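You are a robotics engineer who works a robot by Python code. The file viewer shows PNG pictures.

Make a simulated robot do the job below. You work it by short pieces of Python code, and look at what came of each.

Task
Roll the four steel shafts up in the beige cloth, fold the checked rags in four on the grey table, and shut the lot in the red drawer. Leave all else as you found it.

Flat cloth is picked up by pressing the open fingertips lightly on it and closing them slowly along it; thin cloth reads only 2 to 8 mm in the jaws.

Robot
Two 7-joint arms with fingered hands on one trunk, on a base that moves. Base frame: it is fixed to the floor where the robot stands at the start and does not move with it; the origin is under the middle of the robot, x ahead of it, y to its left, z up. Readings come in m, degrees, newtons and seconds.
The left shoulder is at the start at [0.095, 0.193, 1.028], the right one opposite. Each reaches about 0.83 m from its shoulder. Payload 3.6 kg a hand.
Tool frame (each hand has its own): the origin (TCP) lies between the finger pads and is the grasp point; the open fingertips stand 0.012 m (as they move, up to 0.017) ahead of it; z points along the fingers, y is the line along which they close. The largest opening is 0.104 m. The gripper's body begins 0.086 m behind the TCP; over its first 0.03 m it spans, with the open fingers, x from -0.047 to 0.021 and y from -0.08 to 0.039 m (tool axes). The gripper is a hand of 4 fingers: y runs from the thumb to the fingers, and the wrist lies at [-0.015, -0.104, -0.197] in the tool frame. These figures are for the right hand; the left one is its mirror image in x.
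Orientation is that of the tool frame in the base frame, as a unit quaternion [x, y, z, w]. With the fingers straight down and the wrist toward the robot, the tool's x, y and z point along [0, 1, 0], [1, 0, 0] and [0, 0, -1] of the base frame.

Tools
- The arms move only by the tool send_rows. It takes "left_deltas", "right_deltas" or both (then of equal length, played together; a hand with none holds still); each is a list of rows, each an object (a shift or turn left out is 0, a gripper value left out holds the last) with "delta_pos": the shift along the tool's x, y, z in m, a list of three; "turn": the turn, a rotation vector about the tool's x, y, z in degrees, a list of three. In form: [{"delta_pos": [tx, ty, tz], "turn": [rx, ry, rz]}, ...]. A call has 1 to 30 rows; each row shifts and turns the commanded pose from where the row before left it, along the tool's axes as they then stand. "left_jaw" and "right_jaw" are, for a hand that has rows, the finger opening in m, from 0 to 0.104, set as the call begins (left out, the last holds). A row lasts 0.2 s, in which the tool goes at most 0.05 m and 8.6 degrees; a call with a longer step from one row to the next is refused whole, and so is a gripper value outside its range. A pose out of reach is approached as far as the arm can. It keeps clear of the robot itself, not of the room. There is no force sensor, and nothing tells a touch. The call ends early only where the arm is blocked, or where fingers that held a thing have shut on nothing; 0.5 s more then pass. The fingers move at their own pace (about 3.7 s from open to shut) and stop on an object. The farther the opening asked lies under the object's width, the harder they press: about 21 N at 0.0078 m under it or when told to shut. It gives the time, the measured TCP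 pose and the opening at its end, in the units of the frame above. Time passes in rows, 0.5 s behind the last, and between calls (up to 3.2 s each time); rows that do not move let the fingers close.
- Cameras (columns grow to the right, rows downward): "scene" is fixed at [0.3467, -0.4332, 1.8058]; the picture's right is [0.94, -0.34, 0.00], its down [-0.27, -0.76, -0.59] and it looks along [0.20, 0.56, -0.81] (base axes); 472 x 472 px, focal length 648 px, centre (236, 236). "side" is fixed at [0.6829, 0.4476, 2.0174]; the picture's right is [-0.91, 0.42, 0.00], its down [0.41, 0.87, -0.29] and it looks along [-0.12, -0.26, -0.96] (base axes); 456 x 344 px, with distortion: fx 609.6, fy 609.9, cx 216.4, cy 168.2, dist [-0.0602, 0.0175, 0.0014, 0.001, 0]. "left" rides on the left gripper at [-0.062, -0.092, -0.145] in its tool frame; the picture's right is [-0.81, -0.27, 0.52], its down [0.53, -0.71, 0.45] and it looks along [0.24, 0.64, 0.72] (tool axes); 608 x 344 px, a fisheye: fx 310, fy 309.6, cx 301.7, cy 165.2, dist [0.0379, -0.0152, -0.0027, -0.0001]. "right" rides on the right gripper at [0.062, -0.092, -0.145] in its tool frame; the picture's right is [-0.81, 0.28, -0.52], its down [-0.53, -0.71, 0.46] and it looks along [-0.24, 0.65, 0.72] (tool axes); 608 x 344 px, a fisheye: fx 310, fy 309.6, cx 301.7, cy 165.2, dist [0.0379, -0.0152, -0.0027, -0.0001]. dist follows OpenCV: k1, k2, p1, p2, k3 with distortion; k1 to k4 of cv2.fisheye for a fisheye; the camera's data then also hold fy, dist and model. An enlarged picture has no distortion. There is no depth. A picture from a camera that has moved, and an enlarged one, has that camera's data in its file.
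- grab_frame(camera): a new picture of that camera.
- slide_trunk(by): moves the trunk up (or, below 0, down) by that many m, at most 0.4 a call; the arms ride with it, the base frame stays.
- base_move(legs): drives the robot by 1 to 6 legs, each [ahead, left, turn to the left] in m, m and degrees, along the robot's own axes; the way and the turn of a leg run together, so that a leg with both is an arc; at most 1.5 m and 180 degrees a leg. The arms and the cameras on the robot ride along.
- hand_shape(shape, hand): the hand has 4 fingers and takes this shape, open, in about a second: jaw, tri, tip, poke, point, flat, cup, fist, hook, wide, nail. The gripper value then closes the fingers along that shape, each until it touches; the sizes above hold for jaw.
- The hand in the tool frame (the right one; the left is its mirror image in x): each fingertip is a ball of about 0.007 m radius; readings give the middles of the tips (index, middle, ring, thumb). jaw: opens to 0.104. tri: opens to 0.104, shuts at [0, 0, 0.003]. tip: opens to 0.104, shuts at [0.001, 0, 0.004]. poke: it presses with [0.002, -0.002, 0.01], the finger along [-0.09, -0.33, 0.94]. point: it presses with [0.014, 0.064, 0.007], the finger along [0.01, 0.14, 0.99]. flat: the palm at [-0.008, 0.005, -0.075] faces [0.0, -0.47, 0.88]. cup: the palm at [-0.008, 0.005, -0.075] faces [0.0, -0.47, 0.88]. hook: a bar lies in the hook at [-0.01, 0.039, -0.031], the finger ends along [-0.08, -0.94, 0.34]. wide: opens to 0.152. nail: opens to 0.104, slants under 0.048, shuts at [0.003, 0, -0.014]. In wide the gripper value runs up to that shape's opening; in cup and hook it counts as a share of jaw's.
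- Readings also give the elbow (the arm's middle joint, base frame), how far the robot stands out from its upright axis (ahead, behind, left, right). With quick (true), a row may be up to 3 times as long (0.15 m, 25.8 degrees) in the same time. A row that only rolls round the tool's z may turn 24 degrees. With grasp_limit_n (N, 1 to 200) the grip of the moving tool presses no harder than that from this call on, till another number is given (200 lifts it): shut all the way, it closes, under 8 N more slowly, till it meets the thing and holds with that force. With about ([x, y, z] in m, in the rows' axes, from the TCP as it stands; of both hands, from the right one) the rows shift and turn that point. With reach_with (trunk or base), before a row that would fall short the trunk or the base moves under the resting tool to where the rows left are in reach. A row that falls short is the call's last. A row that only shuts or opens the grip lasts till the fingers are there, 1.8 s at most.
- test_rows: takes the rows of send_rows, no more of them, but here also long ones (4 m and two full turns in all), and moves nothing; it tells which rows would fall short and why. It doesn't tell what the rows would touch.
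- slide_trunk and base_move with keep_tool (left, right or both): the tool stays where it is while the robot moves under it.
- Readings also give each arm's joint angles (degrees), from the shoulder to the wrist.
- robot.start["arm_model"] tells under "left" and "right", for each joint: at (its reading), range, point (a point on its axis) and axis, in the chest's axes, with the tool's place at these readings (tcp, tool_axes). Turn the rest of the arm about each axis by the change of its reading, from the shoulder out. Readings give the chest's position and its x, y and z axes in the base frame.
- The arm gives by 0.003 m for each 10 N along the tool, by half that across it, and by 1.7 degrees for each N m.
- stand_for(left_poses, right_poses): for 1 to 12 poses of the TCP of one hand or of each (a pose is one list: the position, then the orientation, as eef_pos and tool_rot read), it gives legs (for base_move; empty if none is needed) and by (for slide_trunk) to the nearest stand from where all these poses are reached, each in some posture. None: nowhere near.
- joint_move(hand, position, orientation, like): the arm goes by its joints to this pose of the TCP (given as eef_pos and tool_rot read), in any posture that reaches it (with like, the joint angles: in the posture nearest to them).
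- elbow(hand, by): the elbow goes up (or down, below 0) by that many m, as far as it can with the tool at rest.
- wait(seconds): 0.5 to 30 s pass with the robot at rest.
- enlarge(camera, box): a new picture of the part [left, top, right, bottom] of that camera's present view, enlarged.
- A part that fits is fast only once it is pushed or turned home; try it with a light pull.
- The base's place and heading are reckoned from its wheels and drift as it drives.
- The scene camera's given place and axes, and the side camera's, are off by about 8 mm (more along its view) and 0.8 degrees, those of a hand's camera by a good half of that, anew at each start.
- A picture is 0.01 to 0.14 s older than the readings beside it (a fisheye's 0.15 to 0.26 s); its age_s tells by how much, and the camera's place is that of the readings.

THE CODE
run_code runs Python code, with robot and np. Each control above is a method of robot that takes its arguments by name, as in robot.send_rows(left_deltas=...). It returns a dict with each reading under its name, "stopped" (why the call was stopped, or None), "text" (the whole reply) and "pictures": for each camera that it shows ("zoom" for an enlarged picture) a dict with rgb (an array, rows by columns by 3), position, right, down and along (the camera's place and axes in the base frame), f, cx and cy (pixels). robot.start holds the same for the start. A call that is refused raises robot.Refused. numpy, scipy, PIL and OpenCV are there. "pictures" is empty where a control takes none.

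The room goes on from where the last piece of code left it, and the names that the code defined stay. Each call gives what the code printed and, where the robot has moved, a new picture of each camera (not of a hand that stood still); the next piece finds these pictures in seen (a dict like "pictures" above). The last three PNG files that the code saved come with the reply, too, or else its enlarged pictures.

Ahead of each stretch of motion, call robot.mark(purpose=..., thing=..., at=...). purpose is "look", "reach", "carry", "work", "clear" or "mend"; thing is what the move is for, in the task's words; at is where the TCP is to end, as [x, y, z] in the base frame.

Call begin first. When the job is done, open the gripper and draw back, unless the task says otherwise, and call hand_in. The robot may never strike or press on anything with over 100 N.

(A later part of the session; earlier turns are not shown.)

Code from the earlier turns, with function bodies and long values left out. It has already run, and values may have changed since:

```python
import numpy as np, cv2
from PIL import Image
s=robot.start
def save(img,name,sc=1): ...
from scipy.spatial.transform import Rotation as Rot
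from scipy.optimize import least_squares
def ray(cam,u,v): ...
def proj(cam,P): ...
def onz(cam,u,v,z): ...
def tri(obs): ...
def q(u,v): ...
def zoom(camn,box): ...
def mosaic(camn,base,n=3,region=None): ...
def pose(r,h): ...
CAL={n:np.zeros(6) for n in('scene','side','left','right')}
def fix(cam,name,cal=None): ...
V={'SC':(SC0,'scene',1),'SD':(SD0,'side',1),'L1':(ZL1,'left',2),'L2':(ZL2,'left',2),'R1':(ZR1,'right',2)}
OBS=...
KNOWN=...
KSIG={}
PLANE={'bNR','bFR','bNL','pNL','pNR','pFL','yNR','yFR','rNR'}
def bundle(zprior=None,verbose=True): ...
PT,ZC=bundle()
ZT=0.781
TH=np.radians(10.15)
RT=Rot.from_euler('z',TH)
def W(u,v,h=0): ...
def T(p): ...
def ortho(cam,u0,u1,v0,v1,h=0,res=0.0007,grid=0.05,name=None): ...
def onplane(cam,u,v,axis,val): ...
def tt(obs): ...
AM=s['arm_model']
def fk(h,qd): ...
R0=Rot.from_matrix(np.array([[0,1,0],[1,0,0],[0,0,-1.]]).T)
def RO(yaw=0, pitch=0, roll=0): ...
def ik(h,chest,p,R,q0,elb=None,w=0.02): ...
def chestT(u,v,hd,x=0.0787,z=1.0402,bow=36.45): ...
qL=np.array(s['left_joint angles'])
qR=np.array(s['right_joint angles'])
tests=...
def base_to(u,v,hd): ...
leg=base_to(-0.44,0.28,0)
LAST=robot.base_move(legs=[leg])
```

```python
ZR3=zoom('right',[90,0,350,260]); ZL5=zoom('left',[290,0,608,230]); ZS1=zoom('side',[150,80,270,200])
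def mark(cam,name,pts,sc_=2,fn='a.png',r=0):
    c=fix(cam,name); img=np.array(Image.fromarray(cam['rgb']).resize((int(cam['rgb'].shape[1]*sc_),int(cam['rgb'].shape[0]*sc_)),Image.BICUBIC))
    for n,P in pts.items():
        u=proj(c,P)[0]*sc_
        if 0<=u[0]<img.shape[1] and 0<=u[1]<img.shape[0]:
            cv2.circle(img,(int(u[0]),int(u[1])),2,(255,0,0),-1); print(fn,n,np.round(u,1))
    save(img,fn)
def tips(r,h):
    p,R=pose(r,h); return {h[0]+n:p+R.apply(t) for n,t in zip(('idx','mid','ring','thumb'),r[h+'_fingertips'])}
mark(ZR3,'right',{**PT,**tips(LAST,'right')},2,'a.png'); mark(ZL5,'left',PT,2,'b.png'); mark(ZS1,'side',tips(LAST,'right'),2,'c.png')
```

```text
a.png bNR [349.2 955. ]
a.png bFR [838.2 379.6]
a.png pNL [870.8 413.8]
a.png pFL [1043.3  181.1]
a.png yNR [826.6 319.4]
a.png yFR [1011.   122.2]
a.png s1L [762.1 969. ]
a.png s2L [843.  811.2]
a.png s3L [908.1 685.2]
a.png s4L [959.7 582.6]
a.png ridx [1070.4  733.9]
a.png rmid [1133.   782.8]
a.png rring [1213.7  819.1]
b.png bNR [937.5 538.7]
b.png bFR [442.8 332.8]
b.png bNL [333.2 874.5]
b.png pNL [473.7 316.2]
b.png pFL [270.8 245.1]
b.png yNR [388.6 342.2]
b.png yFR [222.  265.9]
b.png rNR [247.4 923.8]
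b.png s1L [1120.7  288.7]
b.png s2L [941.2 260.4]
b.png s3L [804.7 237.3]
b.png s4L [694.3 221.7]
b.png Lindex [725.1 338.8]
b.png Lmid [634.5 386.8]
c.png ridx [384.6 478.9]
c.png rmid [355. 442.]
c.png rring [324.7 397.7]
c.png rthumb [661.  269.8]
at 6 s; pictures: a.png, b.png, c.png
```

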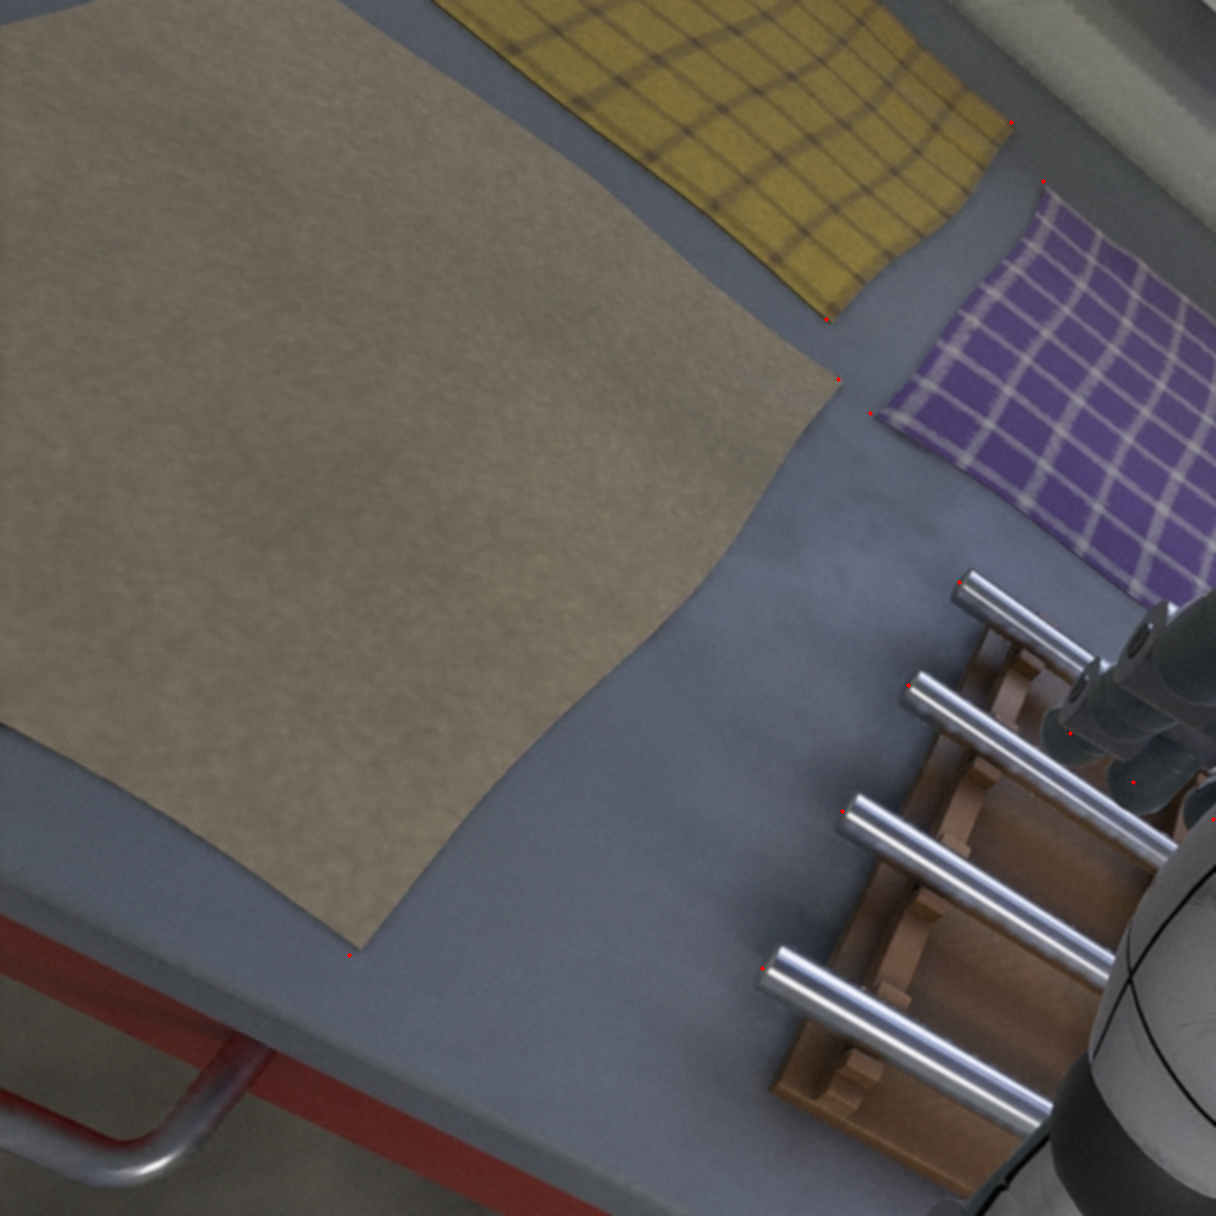

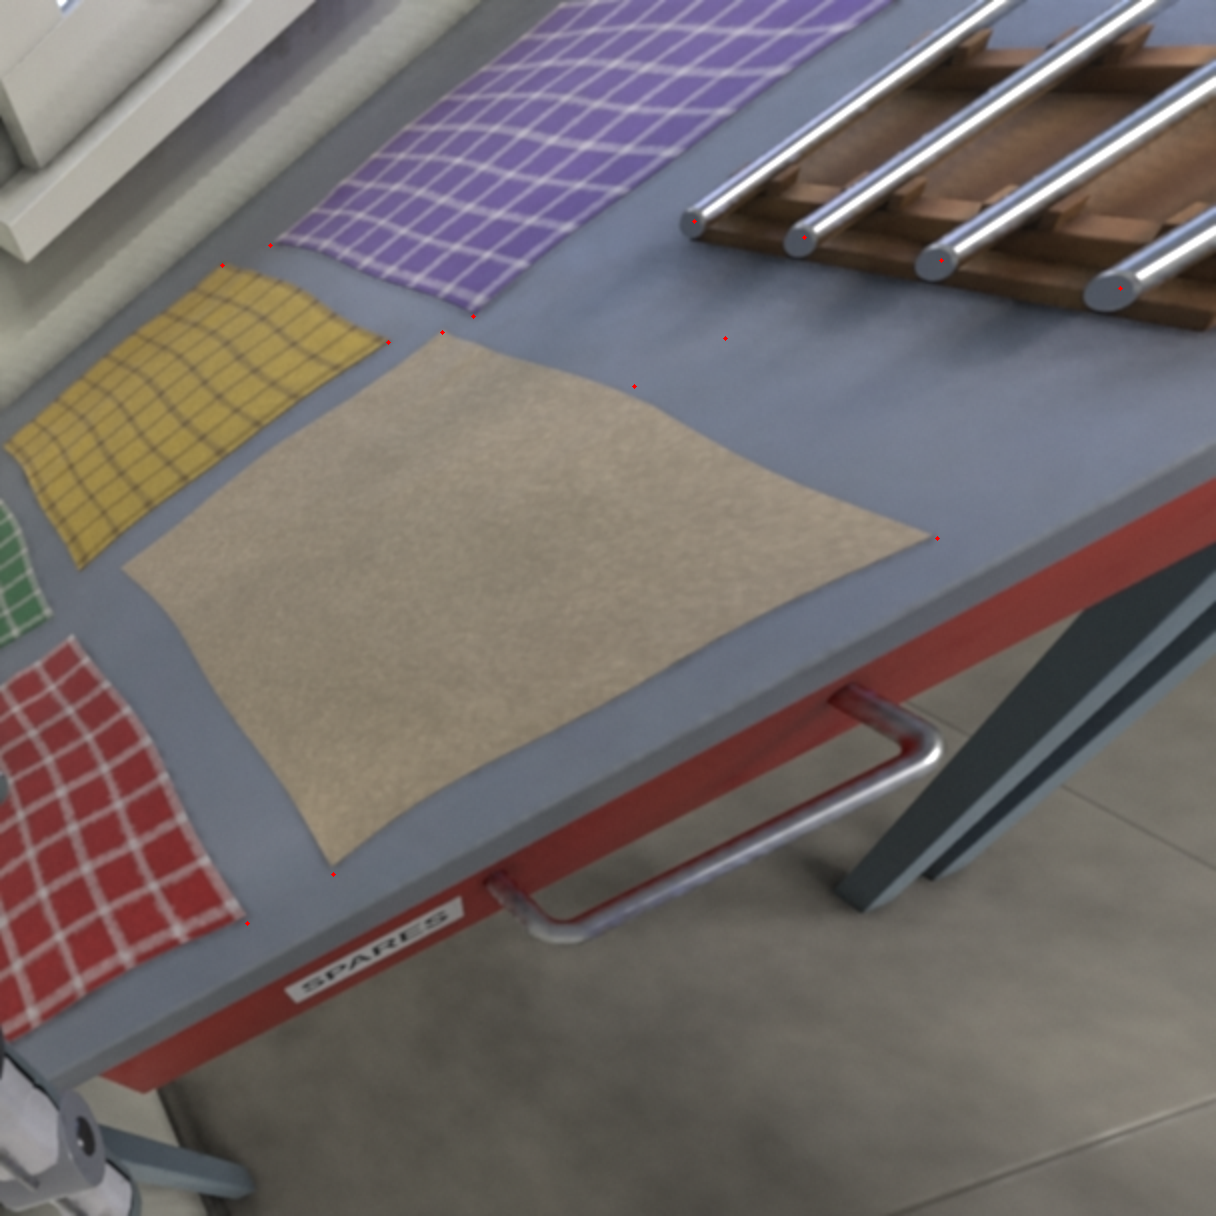

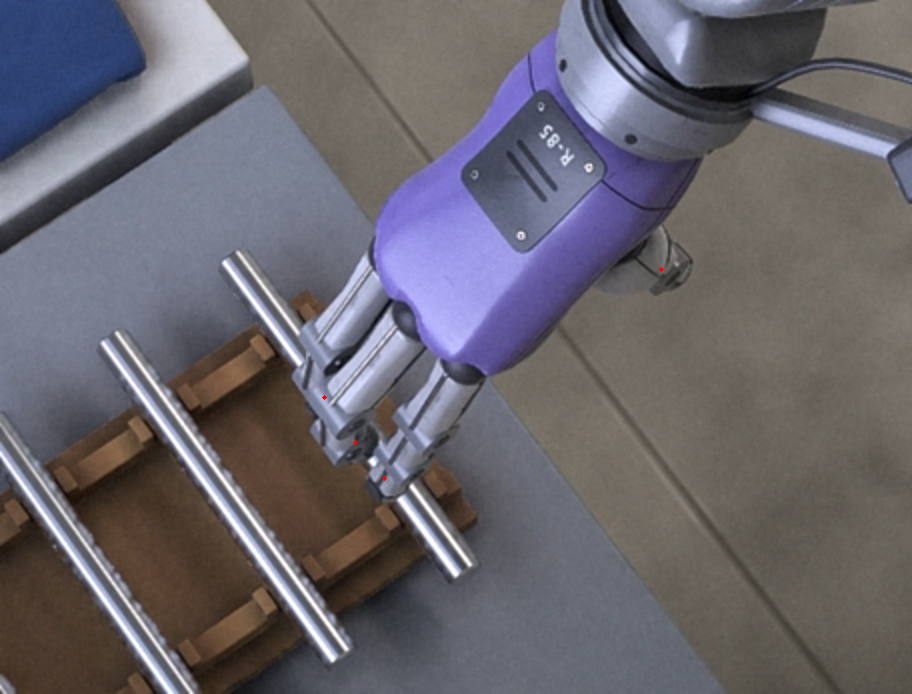

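```python
DR={0:np.zeros(3),1:np.zeros(3)}; STAND=1; PIV=W(0.15,0.35)
def t2w(p,st=None,dr=None):
    d=(dr or DR)[STAND if st is None else st]; return Rot.from_euler('z',d[2]).apply(np.array(p)-PIV)+PIV+np.array([d[0],d[1],0])
def w2t(p):
    d=DR[STAND]; return Rot.from_euler('z',-d[2]).apply(np.array(p)-PIV-np.array([d[0],d[1],0]))+PIV
def fix(cam,name,cal=None,st=None,dr=None):
    c=(cal or CAL)[name]
    R=np.stack([cam['right'],cam['down'],cam['along']],1).astype(float)
    U,_,Vt=np.linalg.svd(R); R=U@Vt
    R2=R@Rot.from_rotvec(c[3:]).as_matrix(); p=np.array(cam['position'])+R@c[:3]
    if name in('left','right'):
        k_=STAND if st is None else st
        p=t2w(p,k_,dr); R2=Rot.from_euler('z',(dr or DR)[k_][2]).as_matrix()@R2
    o=dict(cam); o['position']=p; o['right'],o['down'],o['along']=R2[:,0],R2[:,1],R2[:,2]
    return o
V={k_:v+(0,) for k_,v in V.items() if len(v)==3}
V.update(R3=(ZR3,'right',2,1),L5=(ZL5,'left',2,1),S1=(ZS1,'side',2,1))
KST={n:0 for n in KNOWN}
def add(view,d):
    for n,u in d.items(): OBS.setdefault(n,{})[view]=u
add('R3',dict(bNR=(361,949),bFR=(842,381),pNL=(874,416),pFL=(1044,185),yNR=(831,322),yFR=(1014,127),s1L=(770,964),s2L=(849,809),s3L=(912,685),s4L=(962,584),Ri1=(1072,735),Rm1=(1141,783)))
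add('L5',dict(bNR=(934,535),bFR=(445,332),bNL=(333,867),pNL=(475,314),pFL=(275,244),yNR=(390,341),yFR=(225,264),rNR=(247,917),s1L=(1110,292),s2L=(935,264),s3L=(800,241),s4L=(692,224),bFL=(122,567),yNL=(80,571),yFL=(4,445),rFR=(73,634),gNR=(52,615)))
add('SC',dict(bFL=(814,418),yNL=(830,382),yFL=(1111,271),rFR=(742,387),gNR=(776,367)))
PLANE|={'bFL','yNL','yFL','rFR','gNR'}
add('S1',dict(Rt1=(672,268),Ri1=(384,484)))
tp=tips(LAST,'right')
KNOWN.update(Ri1=tp['ridx'],Rm1=tp['rmid'],Rt1=tp['rthumb']); KST.update(Ri1=1,Rm1=1,Rt1=1)
def bundle(zprior=None,verbose=True):
    names=list(OBS); cn=list(CAL); sts=[k_ for k_ in DR if k_]; n0=25+3*len(sts)
    x0=[np.concatenate([CAL[c] for c in cn]),[0.781]]+[DR[k_] for k_ in sts]
    for n in names:
        if n in KNOWN: x0.append(KNOWN[n])
        else: x0.append(tri([(fix(V[v][0],V[v][1],st=V[v][3]),u[0]/V[v][2],u[1]/V[v][2]) for v,u in OBS[n].items()])[0])
    x0=np.concatenate(x0)
    def res(x,det=False):
        cal={c:x[6*i:6*i+6] for i,c in enumerate(cn)}; r=[]; D={}
        dr={0:np.zeros(3)}; dr.update({k_:x[25+3*i:28+3*i] for i,k_ in enumerate(sts)})
        for k_ in sts: r+=list(dr[k_]/np.array([0.01,0.01,0.015]))
        for c in cn:
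            sp,sr=(0.006,0.009) if c in('scene','side') else (0.003,0.005)
            r+=list(cal[c][:3]/sp)+list(cal[c][3:]/sr)
        cams={v:fix(V[v][0],V[v][1],cal,V[v][3],dr) for v in V}
        for i,n in enumerate(names):
            P=x[n0+3*i:n0+3+3*i]
            for v,u in OBS[n].items():
                e=proj(cams[v],P)[0]*V[v][2]-np.array(u); r+=list(e/2.0); D[n,v]=e
            if n in KNOWN: r+=list((P-t2w(KNOWN[n],KST[n],dr))/KSIG.get(n,0.0015))
            if n in PLANE: r.append((P[2]-x[24])/0.0007)
            if n.startswith('floor'): r.append(P[2]/0.003)
        if zprior: r.append((x[24]-zprior[0])/zprior[1])
        return D if det else np.array(r)
    o=least_squares(res,x0,loss='soft_l1',x_scale=0.01,max_nfev=40)
    for i,c in enumerate(cn): CAL[c]=o.x[6*i:6*i+6]
    for i,k_ in enumerate(sts): DR[k_]=o.x[25+3*i:28+3*i]
    PT={n:o.x[n0+3*i:n0+3+3*i] for i,n in enumerate(names)}
    if verbose:
        D=res(o.x,True)
        print('cost',o.cost,'z',o.x[24],'+-',np.sqrt(np.linalg.inv(o.jac.T@o.jac)[24,24]),DR)
        for c in cn: print(c,CAL[c][:3],np.degrees(CAL[c][3:]))
        for n in names: print(n,T(PT[n]),'max err',round(max(np.abs(D[n,v]).max() for v in OBS[n]),1))
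    return PT,o.x[24]
PT,ZC=bundle()
```

```text
cost 33.118286131103865 z 0.7837736376405204 +- 0.0015993912258837916 {0: array([0., 0., 0.]), 1: array([-0.0027,  0.0001,  0.003 ])}
scene [0.0024 0.0005 0.0031] [-0.3716 -0.9749  0.0585]
side [ 0.0088  0.0044 -0.0038] [-0.1028 -0.6577 -0.0082]
left [0.0011 0.0004 0.0035] [-0.0946  0.1865  0.188 ]
right [-0.0006  0.0005 -0.0046] [-0.1566  0.3412 -0.2203]
bNR [0.0189 0.2886 0.0026] max err 2.9
bFR [0.2983 0.2838 0.0034] max err 1.4
bNL [0.0201 0.5295 0.0027] max err 0.9
pNL [0.2943 0.2665 0.0025] max err 1.2
pNR [0.2963 0.0176 0.0032] max err 2.7
pFL [0.5441 0.2656 0.0027] max err 2.0
yNR [0.3266 0.3015 0.0026] max err 2.4
yFR [0.5747 0.2969 0.0025] max err 2.2
rNR [0.0194 0.5741 0.0028] max err 0.7
s1L [0.0547 0.2077 0.0269] max err 3.1
s1R [0.0544 0.06   0.0305] max err 1.8
s2L [0.1088 0.2081 0.0269] max err 4.4
s2R [0.1076 0.0611 0.0302] max err 1.0
s3L [0.1623 0.2085 0.0274] max err 3.5
s3R [0.1617 0.0612 0.0296] max err 1.3
s4L [0.2158 0.2091 0.0269] max err 3.2
s4R [0.2154 0.0616 0.0294] max err 1.3
floorX [-0.2021 -0.1873 -0.7803] max err 1.9
Lthumb [-0.1063  0.4336  0.1676] max err 0.9
Lindex [0.0096 0.4066 0.1666] max err 0.8
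Lmid [0.0129 0.4237 0.1666] max err 0.1
Rthumb [-0.1336  0.0004  0.1362] max err 0.7
Rindex [-0.0162 -0.0143  0.1352] max err 0.4
Ri1 [0.074  0.193  0.1344] max err 1.5
Rm1 [0.0734 0.1757 0.1348] max err 0.5
bFL [0.3001 0.5238 0.0029] max err 0.6
yNL [0.329  0.5494 0.0028] max err 0.6
yFL [0.5788 0.5426 0.0028] max err 0.5
rFR [0.2709 0.5776 0.0028] max err 0.4
gNR [0.3035 0.5835 0.0028] max err 0.5
Rt1 [-0.0468  0.187   0.1362] max err 0.7
at 6 s; pictures: none, as the robot has not moved
```

```python
from scipy.spatial.transform import Slerp
CMD={}
FT=[]
def sync(*hs):
    for h in hs or ('left','right'): CMD[h]=pose(LAST,h)
def RD(): return Rot.from_euler('z',DR[STAND][2])
def toT(p,R): return T(t2w(p)),RT.inv()*RD()*R
def fromT(p,R): return w2t(W(*p)),RD().inv()*RT*R
def cur(h): return toT(*CMD[h])
def meas(h): return toT(*pose(LAST,h))
def ypr(R): return (R*R0.inv()).as_euler('ZYX',degrees=True)
def dense(wps,blend):
    """wps: list of (p,R); rounded corners; returns function of the shared parameter"""
    P=np.array([w[0] for w in wps],float); n=len(P)-1
    sl=Slerp(np.arange(n+1),Rot.concatenate([w[1] for w in wps]))
    t=np.linspace(0,n,n*200+1)
    pos=np.stack([np.interp(t,np.arange(n+1),P[:,k_]) for k_ in range(3)],1)
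    Q=sl(t).as_quat()
    for i in range(1,len(Q)):
        if Q[i]@Q[i-1]<0: Q[i]*=-1
    X=np.hstack([pos,Q]); Y=X.copy()
    for i in range(1,n):
        b=blend[i-1] if np.ndim(blend) else blend
        l0=np.linalg.norm(P[i]-P[i-1]); l1=np.linalg.norm(P[i+1]-P[i])
        a0=int(200*min(0.5,b/max(l0,1e-6))); a1=int(200*min(0.5,b/max(l1,1e-6)))
        if a0<2 or a1<2: continue
        j0,j,j1=i*200-a0,i*200,i*200+a1
        w=np.concatenate([np.linspace(0,.5,a0,endpoint=False),np.linspace(.5,1,a1+1)])[:,None]
        Y[j0:j1+1]=(1-w)**2*X[j0]+2*w*(1-w)*X[j]+w**2*X[j1]
    return Y[:,:3],Rot.from_quat(Y[:,3:])
def plan(paths,v=0.04,w=7.5,blend=0.03,acc=0.012,vend=None):
    D={h:dense([cur(h)]+[(np.array(p,float),R) for p,R in wp],blend) for h,wp in paths.items()}
    ds=np.max([np.maximum(np.linalg.norm(np.diff(p,axis=0),axis=1),np.degrees((R[:-1].inv()*R[1:]).magnitude())*v/w) for p,R in D.values()],axis=0)+1e-9
    S_=np.concatenate([[0],np.cumsum(ds)]); L=S_[-1]; sm=(S_[1:]+S_[:-1])/2
    sp=np.minimum(v,np.minimum(np.sqrt(2*acc*sm),np.sqrt(2*(vend or acc)*(L-sm))))+1e-6
    tt_=np.concatenate([[0],np.cumsum(ds/sp)]); n=max(1,int(np.ceil(tt_[-1])))
    idx=np.interp(np.linspace(0,tt_[-1],n+1)[1:],tt_,np.arange(len(tt_)))
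    out={}
    for h,(p,R) in D.items():
        ii=np.arange(len(p)); sl=Slerp(ii,R)
        out[h]=[(np.array([np.interp(i,ii,p[:,k_]) for k_ in range(3)]),sl(min(i,ii[-1]))) for i in idx]
    return out
def rows_of(h,poses,start=None):
    p,R=start or CMD[h]; rows=[]
    for pt,Rt_ in poses:
        p2,R2=fromT(pt,Rt_)
        rows.append({'delta_pos':[float(a) for a in R.inv().apply(p2-p)],'turn':[float(a) for a in (R.inv()*R2).as_rotvec(degrees=True)]})
        p,R=p2,R2
    return rows,(p,R)
def report(hs=('left','right')):
    for h in hs:
        p,R=meas(h); c,Rc=cur(h); ft=np.array(LAST[h+'_fingertips'])
        print(f" {h} at {p} ypr {np.round(ypr(R),1)} off {np.round((p-c)*1000,1)} open {LAST[h+'_opening']} elbow {np.round(T(LAST[h+'_elbow']),2)} q {np.round(LAST[h+'_joint angles']).astype(int).tolist()}")
        print('    tips',ft.tolist(),'tip h',np.round((p+R.apply(ft))[:,2],4))
def play(poses,jaw=None,hold=0,pre=0,quiet=False,**kw):
    global LAST
    poses={h:[cur(h)]*pre+list(ps)+[ps[-1] if len(ps) else cur(h)]*hold for h,ps in poses.items()}
    n=len(next(iter(poses.values())))
    nch=int(np.ceil(n/30)); cuts=np.linspace(0,n,nch+1).round().astype(int)
    for i in range(nch):
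        a={}; ends={}
        for h,ps in poses.items():
            a[h+'_deltas'],ends[h]=rows_of(h,ps[cuts[i]:cuts[i+1]])
            j=jaw.get(h) if isinstance(jaw,dict) else jaw
            if j is not None and i==0: a[h+'_jaw']=float(j)
        LAST=robot.send_rows(**a,**kw); CMD.update(ends)
        for h in poses: FT.append((h,LAST[h+'_shape'],LAST[h+'_opening'],LAST[h+'_fingertips']))
        if LAST['stopped']:
            print('STOPPED',LAST['stopped']); report(poses); sync(*poses); raise RuntimeError('stopped')
    if not quiet: print('t',LAST['time'],'rows',n); report(poses)
    return LAST
def go(right=None,left=None,jaw=None,hold=0,pre=0,v=0.04,w=7.5,blend=0.03,acc=0.012,vend=None,test=False,quiet=False,**kw):
    paths={h:wp for h,wp in(('right',right),('left',left)) if wp}
    ps=plan(paths,v,w,blend,acc,vend)
    if test:
        st=max(1,int(np.ceil(len(next(iter(ps.values())))/30)))
        r=robot.test_rows(**{h+'_deltas':rows_of(h,p[::-1][::st][::-1])[0] for h,p in ps.items()}); print(r['text']); return r
    return play(ps,jaw,hold,pre,quiet,**kw)
def mk(purpose,thing,p): robot.mark(purpose=purpose,thing=thing,at=[round(float(a),4) for a in w2t(W(*p))])
sync()
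SH=[0.0546,0.1082,0.162,0.2156]; SV=0.1345; SHH=0.0285
mk('reach','steel shaft 1',(SH[0],SV+0.003,SHH+0.002))
go(right=[((SH[0],SV+0.003,0.095),RO()),((SH[0],SV+0.003,0.058),RO())],jaw=0.034,v=0.015,acc=0.005,hold=2)
```

```text
t 8.5 rows 13
 right at [0.0538 0.1379 0.0581] ypr [-0.1  0.2  0. ] off [-0.8  0.4  0.1] open 0.0333 elbow [-0.15 -0.14  0.22] q [118, 56, -79, 130, -126, 86, -106]
    tips [[0.006, 0.0243, 0.0032], [-0.0111, 0.0235, 0.0035], [-0.0272, 0.0246, 0.0006], [0.0001, -0.0249, 0.0031]] tip h [0.0548 0.0545 0.0574 0.0551]
at 9 s; pictures: scene, right, side
```

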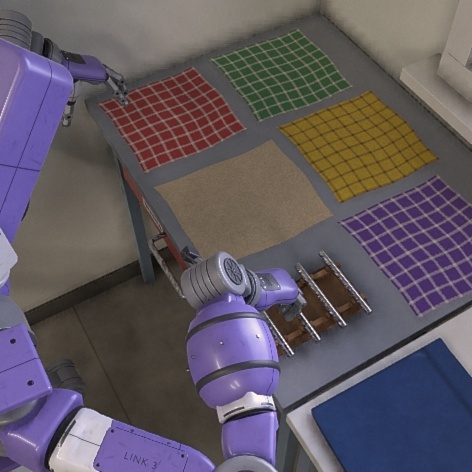

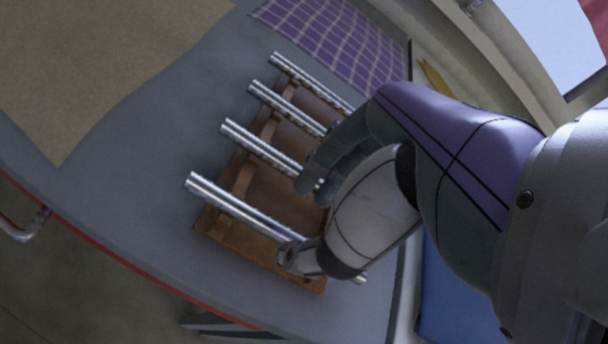

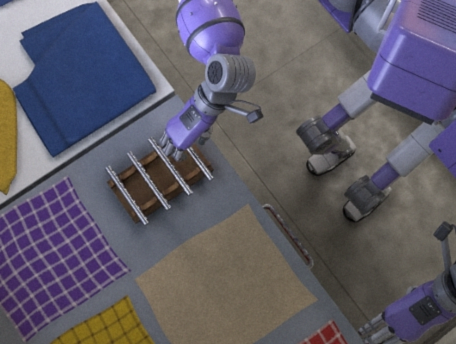

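```python
ZR4=zoom('right',[160,110,390,320])
pts={f's1_{i}':W(SH[0],v,SHH) for i,v in enumerate(np.linspace(0.06,0.208,5))}; pts['s2L']=PT['s2L']
pts.update({k_:t2w(p) for k_,p in tips(LAST,'right').items()})
mark(ZR4,'right',pts,2,'a.png')
```

```text
a.png s1_0 [1066.9  878.6]
a.png s1_1 [881.5 771.4]
a.png s1_2 [679.6 654.6]
a.png s1_3 [458.6 526.9]
a.png s1_4 [215.9 386.5]
a.png s2L [392.6 133.3]
a.png ridx [763.8 422.2]
a.png rmid [858.1 489.4]
a.png rring [959.6 532.4]
a.png rthumb [691.6 761.7]
at 9 s; pictures: a.png
```

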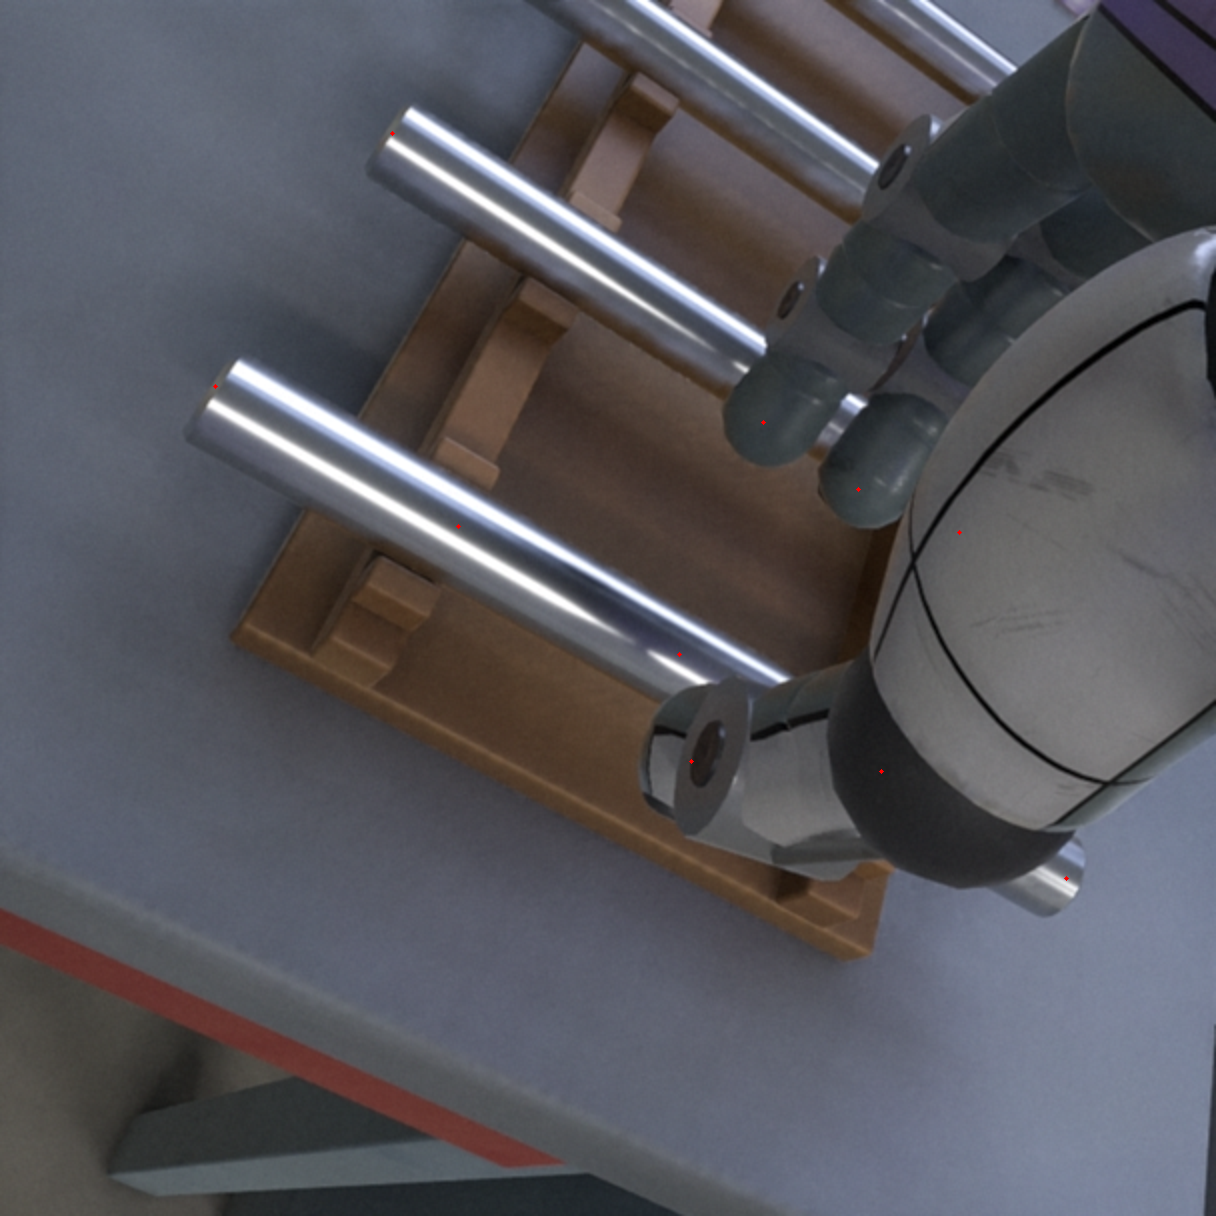

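```python
def grip(hands,jaw,n=1,**kw):
    return play({h:[] for h in hands},jaw=jaw,hold=n,**kw)
go(right=[((SH[0],SV+0.003,0.029),RO())],v=0.012,acc=0.006,quiet=True)
grip(['right'],0.0,grasp_limit_n=14)
mk('carry','steel shaft 1',(0.082,0.409,0.0145))
go(right=[((SH[0],SV+0.003,0.06),RO())],v=0.015,acc=0.006)
ZR4=zoom('right',[160,110,390,320]); save(ZR4['rgb'],'a.png',1.5)
```

```text
t 11.9 rows 1
 right at [0.0541 0.1382 0.0299] ypr [-0.   0.2  0. ] off [-0.5  0.7  0.9] open 0.007 elbow [-0.16 -0.14  0.21] q [115, 56, -81, 130, -131, 84, -105]
    tips [[0.0048, 0.0103, 0.0045], [-0.0109, 0.0105, 0.0029], [-0.0283, 0.0101, 0.0005], [0.0002, -0.0131, 0.004]] tip h [0.0254 0.027  0.0294 0.0259]
t 13.3 rows 5
 right at [0.0539 0.1377 0.0606] ypr [-0.1  0.2  0. ] off [-0.7  0.2  0.6] open 0.0065 elbow [-0.15 -0.14  0.22] q [118, 56, -78, 130, -126, 86, -107]
    tips [[0.0064, 0.0102, 0.0046], [-0.0096, 0.0109, 0.0041], [-0.0269, 0.0064, -0.0004], [0.0005, -0.012, 0.0033]] tip h [0.056  0.0565 0.061  0.0573]
at 13 s; pictures: scene, right, side, a.png
```

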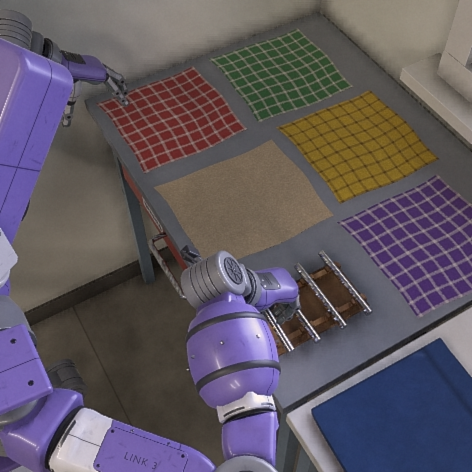

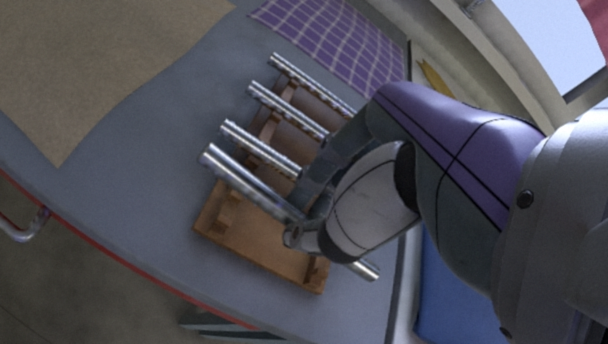

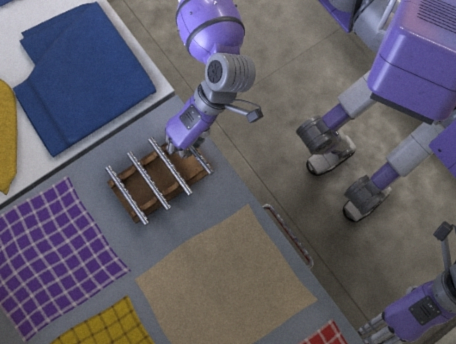

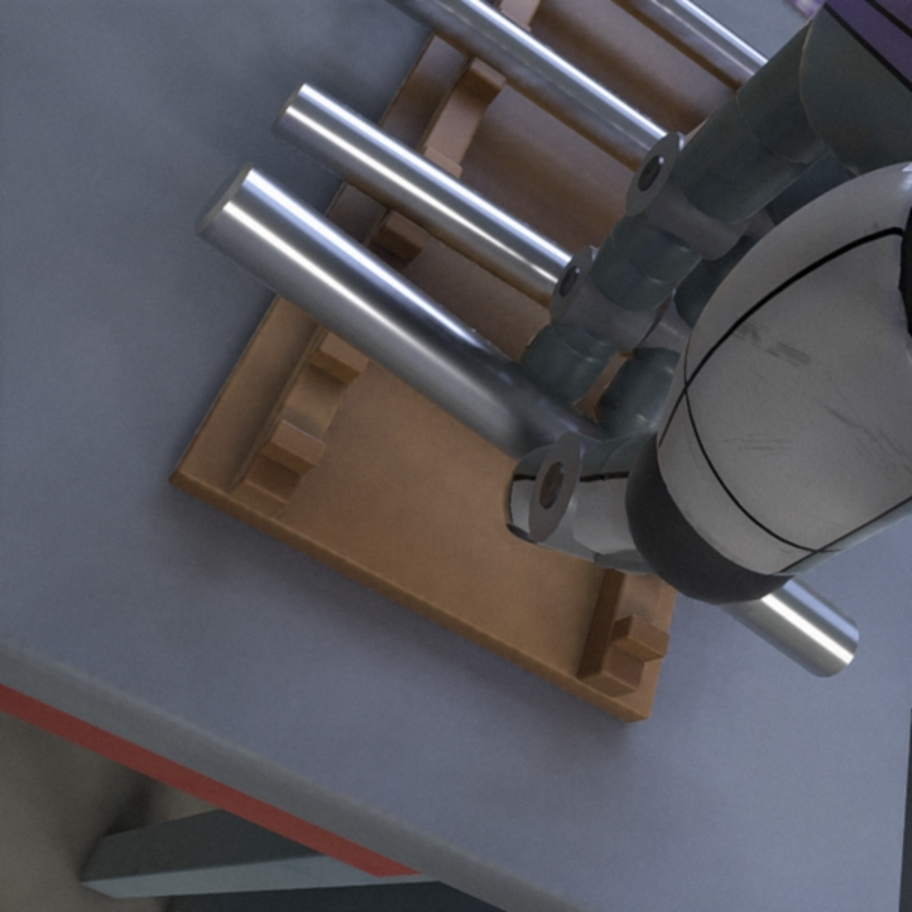

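```python
ZS=zoom('side',[150,110,226,186]); save(ZS['rgb'],'a.png',2)
p,R=meas('right'); C_=fix(ZR4,'right')
def shaft_in_hand(cam,eL,eR,h='right',L=0.148):
    p,R=meas(h); rs=[]
    for e in(eL,eR):
        o,d=ray(cam,*e); rs.append((R.inv().apply(T(o)-p),R.inv().apply(RT.inv().apply(d))))
    def res(x):
        a=rs[0][0]+x[0]*rs[0][1]; b=rs[1][0]+x[1]*rs[1][1]; m=a+(b-a)*a[0]/(a[0]-b[0])
        return [(np.linalg.norm(a-b)-L)/0.0005,(m[1]+0.001)/0.001,(m[2]-0.002)/0.003,((a[0]+b[0])/2+0.0033)/0.001]
    x=least_squares(res,[0.17,0.21]).x
    a=rs[0][0]+x[0]*rs[0][1]; b=rs[1][0]+x[1]*rs[1][1]
    d=(a-b)/np.linalg.norm(a-b); print('ends in tool',a,b,'yaw',np.degrees(np.arctan2(d[1],d[0])),'dip',np.degrees(np.arcsin(d[2])),res(x))
    return a,b
a,b=shaft_in_hand(C_,(222/1.5,201/1.5),(836/1.5,654/1.5))
print(proj(fix(ZS,'side'),[W(*(p+R.apply(a))),W(*(p+R.apply(b)))])*2)
```

```text
ends in tool [ 0.0689 -0.0021 -0.0082] [-0.0768 -0.0005  0.0174] yaw -0.6202800092735555 dip -9.987763353215636 [np.float64(-0.12027500352201903), np.float64(-0.37698720681956044), np.float64(0.6346909146181534), np.float64(-0.6128857953068738)]
[[674.3808 570.0987]
 [309.6054 109.2079]]
at 13 s; pictures: a.png
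```

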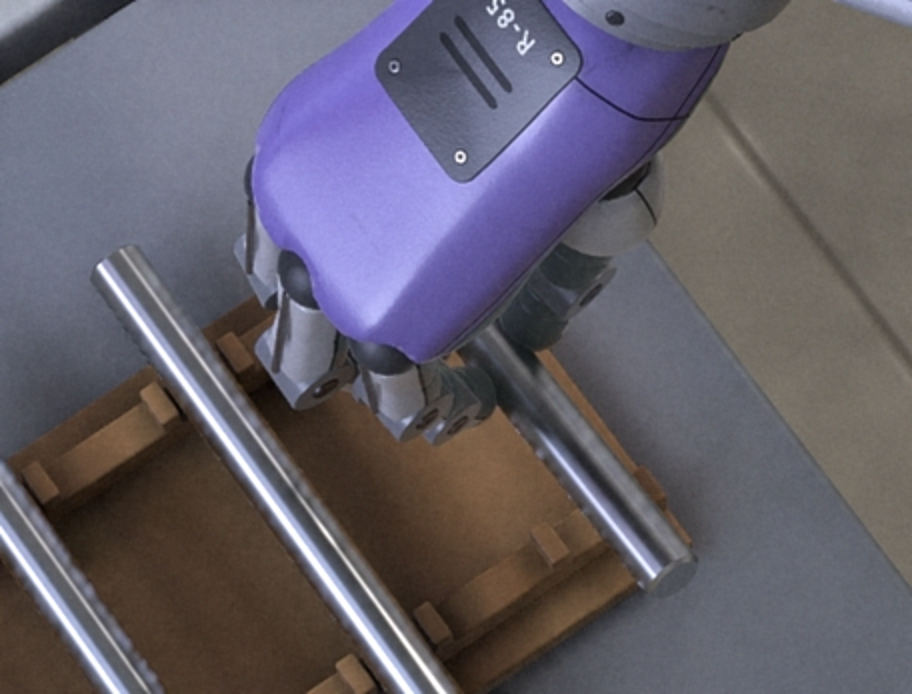

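```python
CV=0.406
mk('carry','steel shaft 1',(0.088,CV+0.003,0.016))
go(right=[((0.056,0.20,0.066),RO(0,0,-4)),((0.075,0.33,0.06),RO(0,0,-8)),((0.089,CV+0.003,0.045),RO(0,0,-9)),((0.089,CV+0.003,0.017),RO(0,0,-9))],v=0.03,acc=0.006,vend=0.003)
ZR4=zoom('right',[160,110,390,320]); save(ZR4['rgb'],'a.png',1.5)
```

```text
STOPPED stopped in row 17 (right hand): the held thing left the tool; the commanded pose is now the measured one
 right at [0.0888 0.4105 0.0247] ypr [ 0.  -0.  -8.8] off [-0.2  1.5  7.7] open 0.0 elbow [-0.04  0.14  0.23] q [124, -2, -92, 87, -130, 95, -94]
    tips [[0.0067, 0.004, 0.0042], [-0.0102, 0.0037, 0.0032], [-0.0273, 0.004, -0.0006], [-0.0007, -0.0006, 0.0022]] tip h [0.0195 0.0231 0.0295 0.0226]
Traceback (most recent call last):
  File "code19", line 4, in <module>
    go(right=[((0.056,0.20,0.066),RO(0,0,-4)),((0.075,0.33,0.06),RO(0,0,-8)),((0.089,CV+0.003,0.045),RO(0,0,-9)),((0.089,CV+0.003,0.017),RO(0,0,-9))],v=0.03,acc=0.006,vend=0.003)
    ~~^^^^^^^^^^^^^^^^^^^^^^^^^^^^^^^^^^^^^^^^^^^^^^^^^^^^^^^^^^^^^^^^^^^^^^^^^^^^^^^^^^^^^^^^^^^^^^^^^^^^^^^^^^^^^^^^^^^^^^^^^^^^^^^^^^^^^^^^^^^^^^^^^^^^^^^^^^^^^^^^^^^^^^^^^^^^
  File "code15", line 79, in go
    return play(ps,jaw,hold,pre,quiet,**kw)
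  File "code15", line 70, in play
    print('STOPPED',LAST['stopped']); report(poses); sync(*poses); raise RuntimeError('stopped')
                                                                   ^^^^^^^^^^^^^^^^^^^^^^^^^^^^^
RuntimeError: stopped
at 18 s; pictures: scene, right, side
```

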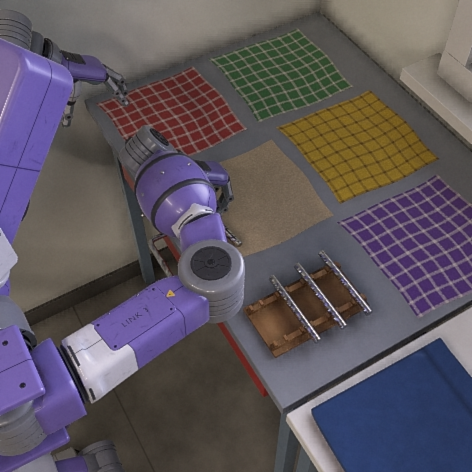

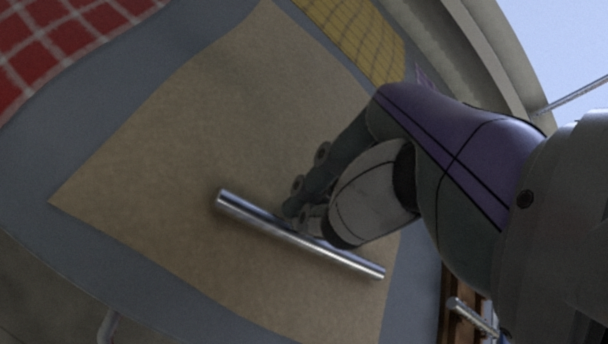

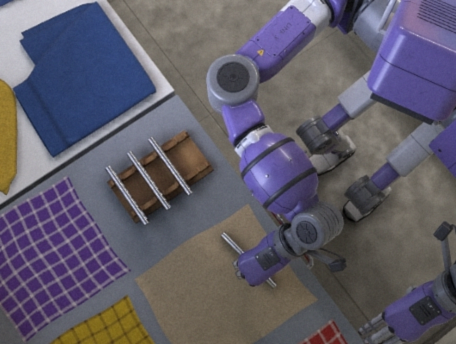

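```python
ZR4=zoom('right',[170,120,410,320]); save(ZR4['rgb'],'a.png',1.5)
ZS=zoom('side',[200,215,300,315]); save(ZS['rgb'],'b.png',2)
C_=fix(seen['right'],'right')
print(T(onz(C_,220,199,ZT+0.009)),T(onz(C_,384,273,ZT+0.009)))
```

```text
[0.0769 0.4563 0.009 ] [0.1031 0.3084 0.009 ]
at 18 s; pictures: a.png, b.png
```

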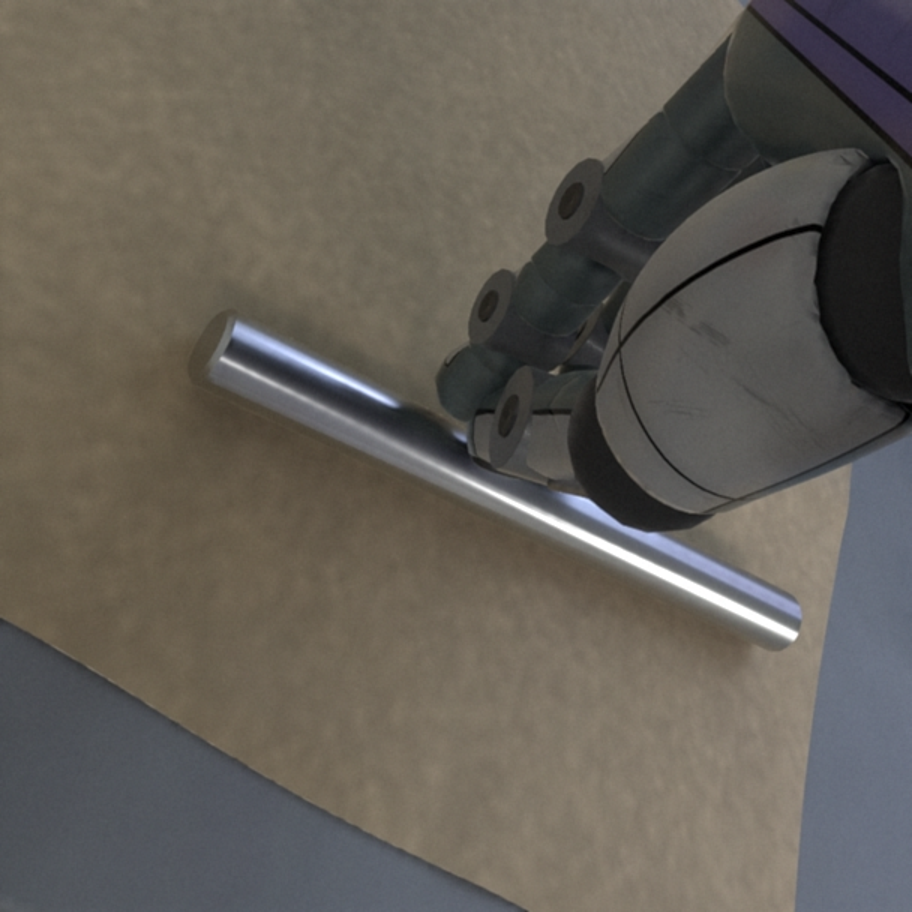

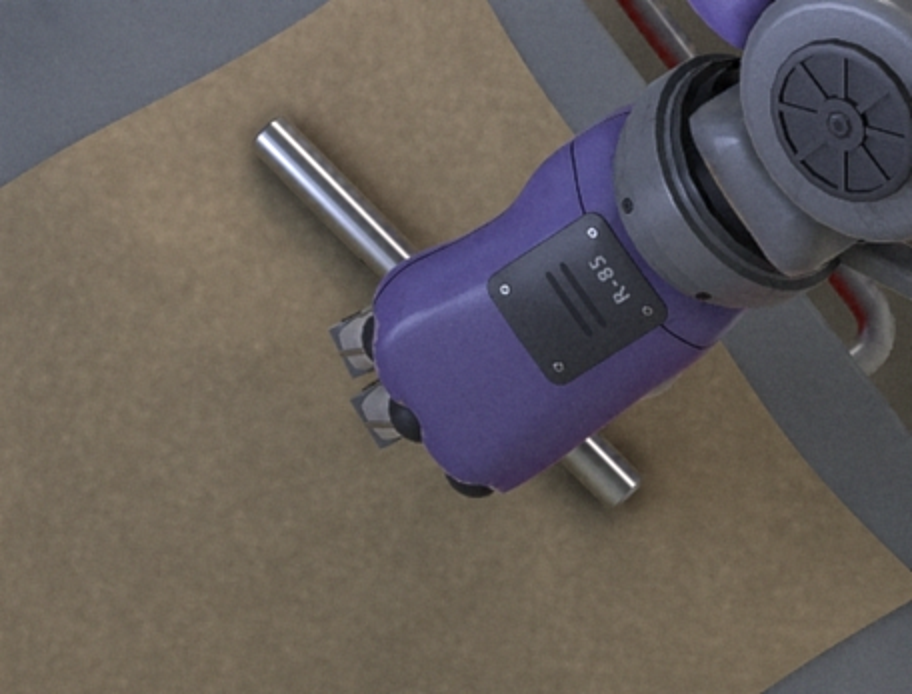

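```python
C_=fix(ZR4,'right'); D_=fix(ZS,'side')
print(tt([(C_,213/1.5,349/1.5),(D_,622/2,492/2)]),tt([(C_,786/1.5,622/1.5),(D_,268/2,133/2)]))
print(T(onz(C_,213/1.5,349/1.5,ZT+0.009)),T(onz(C_,786/1.5,622/1.5,ZT+0.009)))
print(T(onz(D_,622/2,492/2,ZT+0.009)),T(onz(D_,268/2,133/2,ZT+0.009)))
print(LAST['text'])
```

```text
(array([0.0766, 0.4574, 0.0078]), [0.001, 0.001]) (array([0.0999, 0.3128, 0.0102]), [0.0003, 0.0003])
[0.0762 0.4586 0.009 ] [0.101  0.3117 0.009 ]
[0.0765 0.4565 0.009 ] [0.0995 0.3125 0.009 ]
time: 17.3
left_eef_pos: [0.3937, 0.5219, 0.9512]
left_tool_rot: [0.641, 0.768, 0.0, 0.001]
left_opening: 0.1037
left_shape: jaw
left_fingertips: [[-0.0055, 0.0581, 0.0037], [0.0117, 0.0585, 0.0042], [0.0282, 0.0595, -0.0005], [0.0003, -0.0589, 0.0024]]
left_joint angles: [48.7, 78.5, 22.9, 133.9, 81.0, -95.5, 38.8]
left_elbow: [0.084, 0.641, 0.984]
right_eef_pos: [0.5545, 0.3398, 0.8057]
right_tool_rot: [0.641, 0.764, -0.049, 0.059]
right_opening: 0.0
right_shape: jaw
right_fingertips: [[0.0067, 0.004, 0.0042], [-0.0102, 0.0037, 0.0032], [-0.0273, 0.004, -0.0006], [-0.0007, -0.0006, 0.0022]]
right_joint angles: [124.0, -2.1, -91.9, 87.3, -129.6, 95.4, -94.2]
right_elbow: [0.47, 0.048, 1.014]
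right joints allow a turn about the tool's z of: [50.0, -60.0]
trunk travel left (down, up): [-0.256, 0.28]
robot x, y, heading: [0.0431, 0.126, 10.3]
stands out: [0.59, 0.29, 0.57, 0.26]
chest position: [0.1212, 0.1389, 1.04]
chest axes: [[0.7911, 0.1444, -0.5944], [-0.1795, 0.9838, 0.0], [0.5847, 0.1067, 0.8042]]
stopped in row 17 (right hand): the held thing left the tool; the commanded pose is now the measured one
at 18 s; pictures: none, as the robot has not moved
```

```python
mk('mend','steel shaft 1',(0.088,CV+0.002,0.0145))
go(right=[((0.0875,0.398,0.032),RO(5,0,-4)),((0.088,0.3875,0.027),RO(9.3,0,0))],jaw=0.028,v=0.008,acc=0.004,w=3,quiet=True)
go(right=[((0.088,0.3875,0.0125),RO(9.3,0,0))],v=0.006,acc=0.004)
grip(['right'],0.007,grasp_limit_n=8)
ZR4=zoom('right',[170,120,410,320]); save(ZR4['rgb'],'a.png',1.5)
```

```text
t 20.6 rows 4
 right at [0.0883 0.3868 0.0124] ypr [ 9.3 -0.2  0.1] off [ 0.3 -0.7 -0.1] open 0.0294 elbow [-0.04  0.07  0.22] q [121, 11, -91, 100, -133, 83, -97]
    tips [[0.006, 0.0223, 0.0037], [-0.0112, 0.0202, 0.0041], [-0.0276, 0.0216, -0.0004], [-0.0003, -0.0221, 0.0035]] tip h [0.0088 0.0083 0.0128 0.0088]
t 22.3 rows 1
 right at [0.0885 0.3867 0.0124] ypr [ 9.3 -0.2  0.1] off [ 0.5 -0.8 -0.1] open 0.0099 elbow [-0.04  0.07  0.22] q [121, 11, -91, 100, -133, 83, -97]
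    tips [[0.007, 0.009, 0.0042], [-0.0108, 0.01, 0.0037], [-0.0279, 0.0073, -0.0002], [-0.0004, -0.0141, 0.0023]] tip h [0.0082 0.0087 0.0126 0.0101]
at 22 s; pictures: scene, right, side, a.png
```

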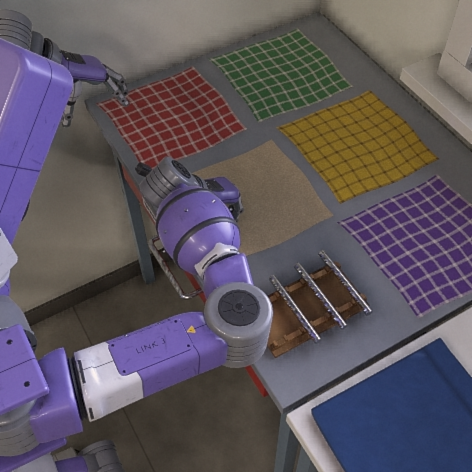

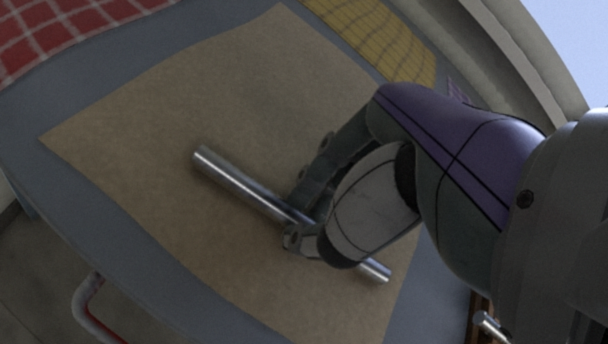

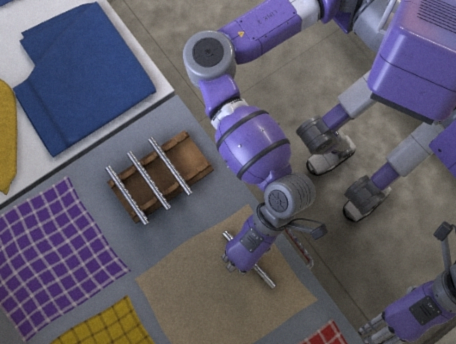

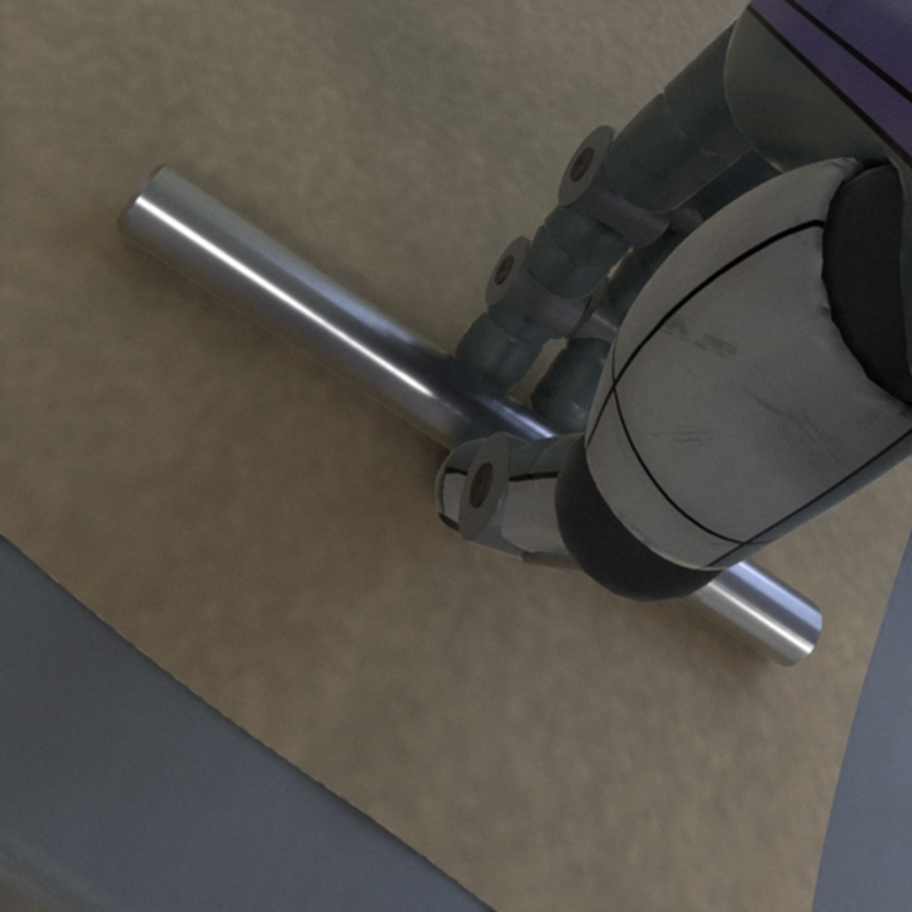

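```python
go(right=[((0.088,0.389,0.019),RO(8,0,0)),((0.090,CV+0.002,0.019),RO(0,0,0)),((0.090,CV+0.0025,0.0125),RO(0,0,0))],v=0.008,acc=0.004,w=3,blend=0.004)
ZR4=zoom('right',[170,120,410,320]); save(ZR4['rgb'],'a.png',1.5)
```

```text
t 24.0 rows 6
 right at [0.0908 0.4089 0.0177] ypr [-0.2 -0.2  0.5] off [0.8 0.4 5.2] open 0.0086 elbow [-0.04  0.1   0.22] q [121, 4, -90, 93, -132, 90, -90]
    tips [[0.0049, 0.0066, 0.0031], [-0.0114, 0.0081, 0.0011], [-0.0282, 0.0059, -0.0002], [0.0004, -0.01, 0.0021]] tip h [0.0147 0.0165 0.0177 0.0156]
at 24 s; pictures: scene, right, side, a.png
```

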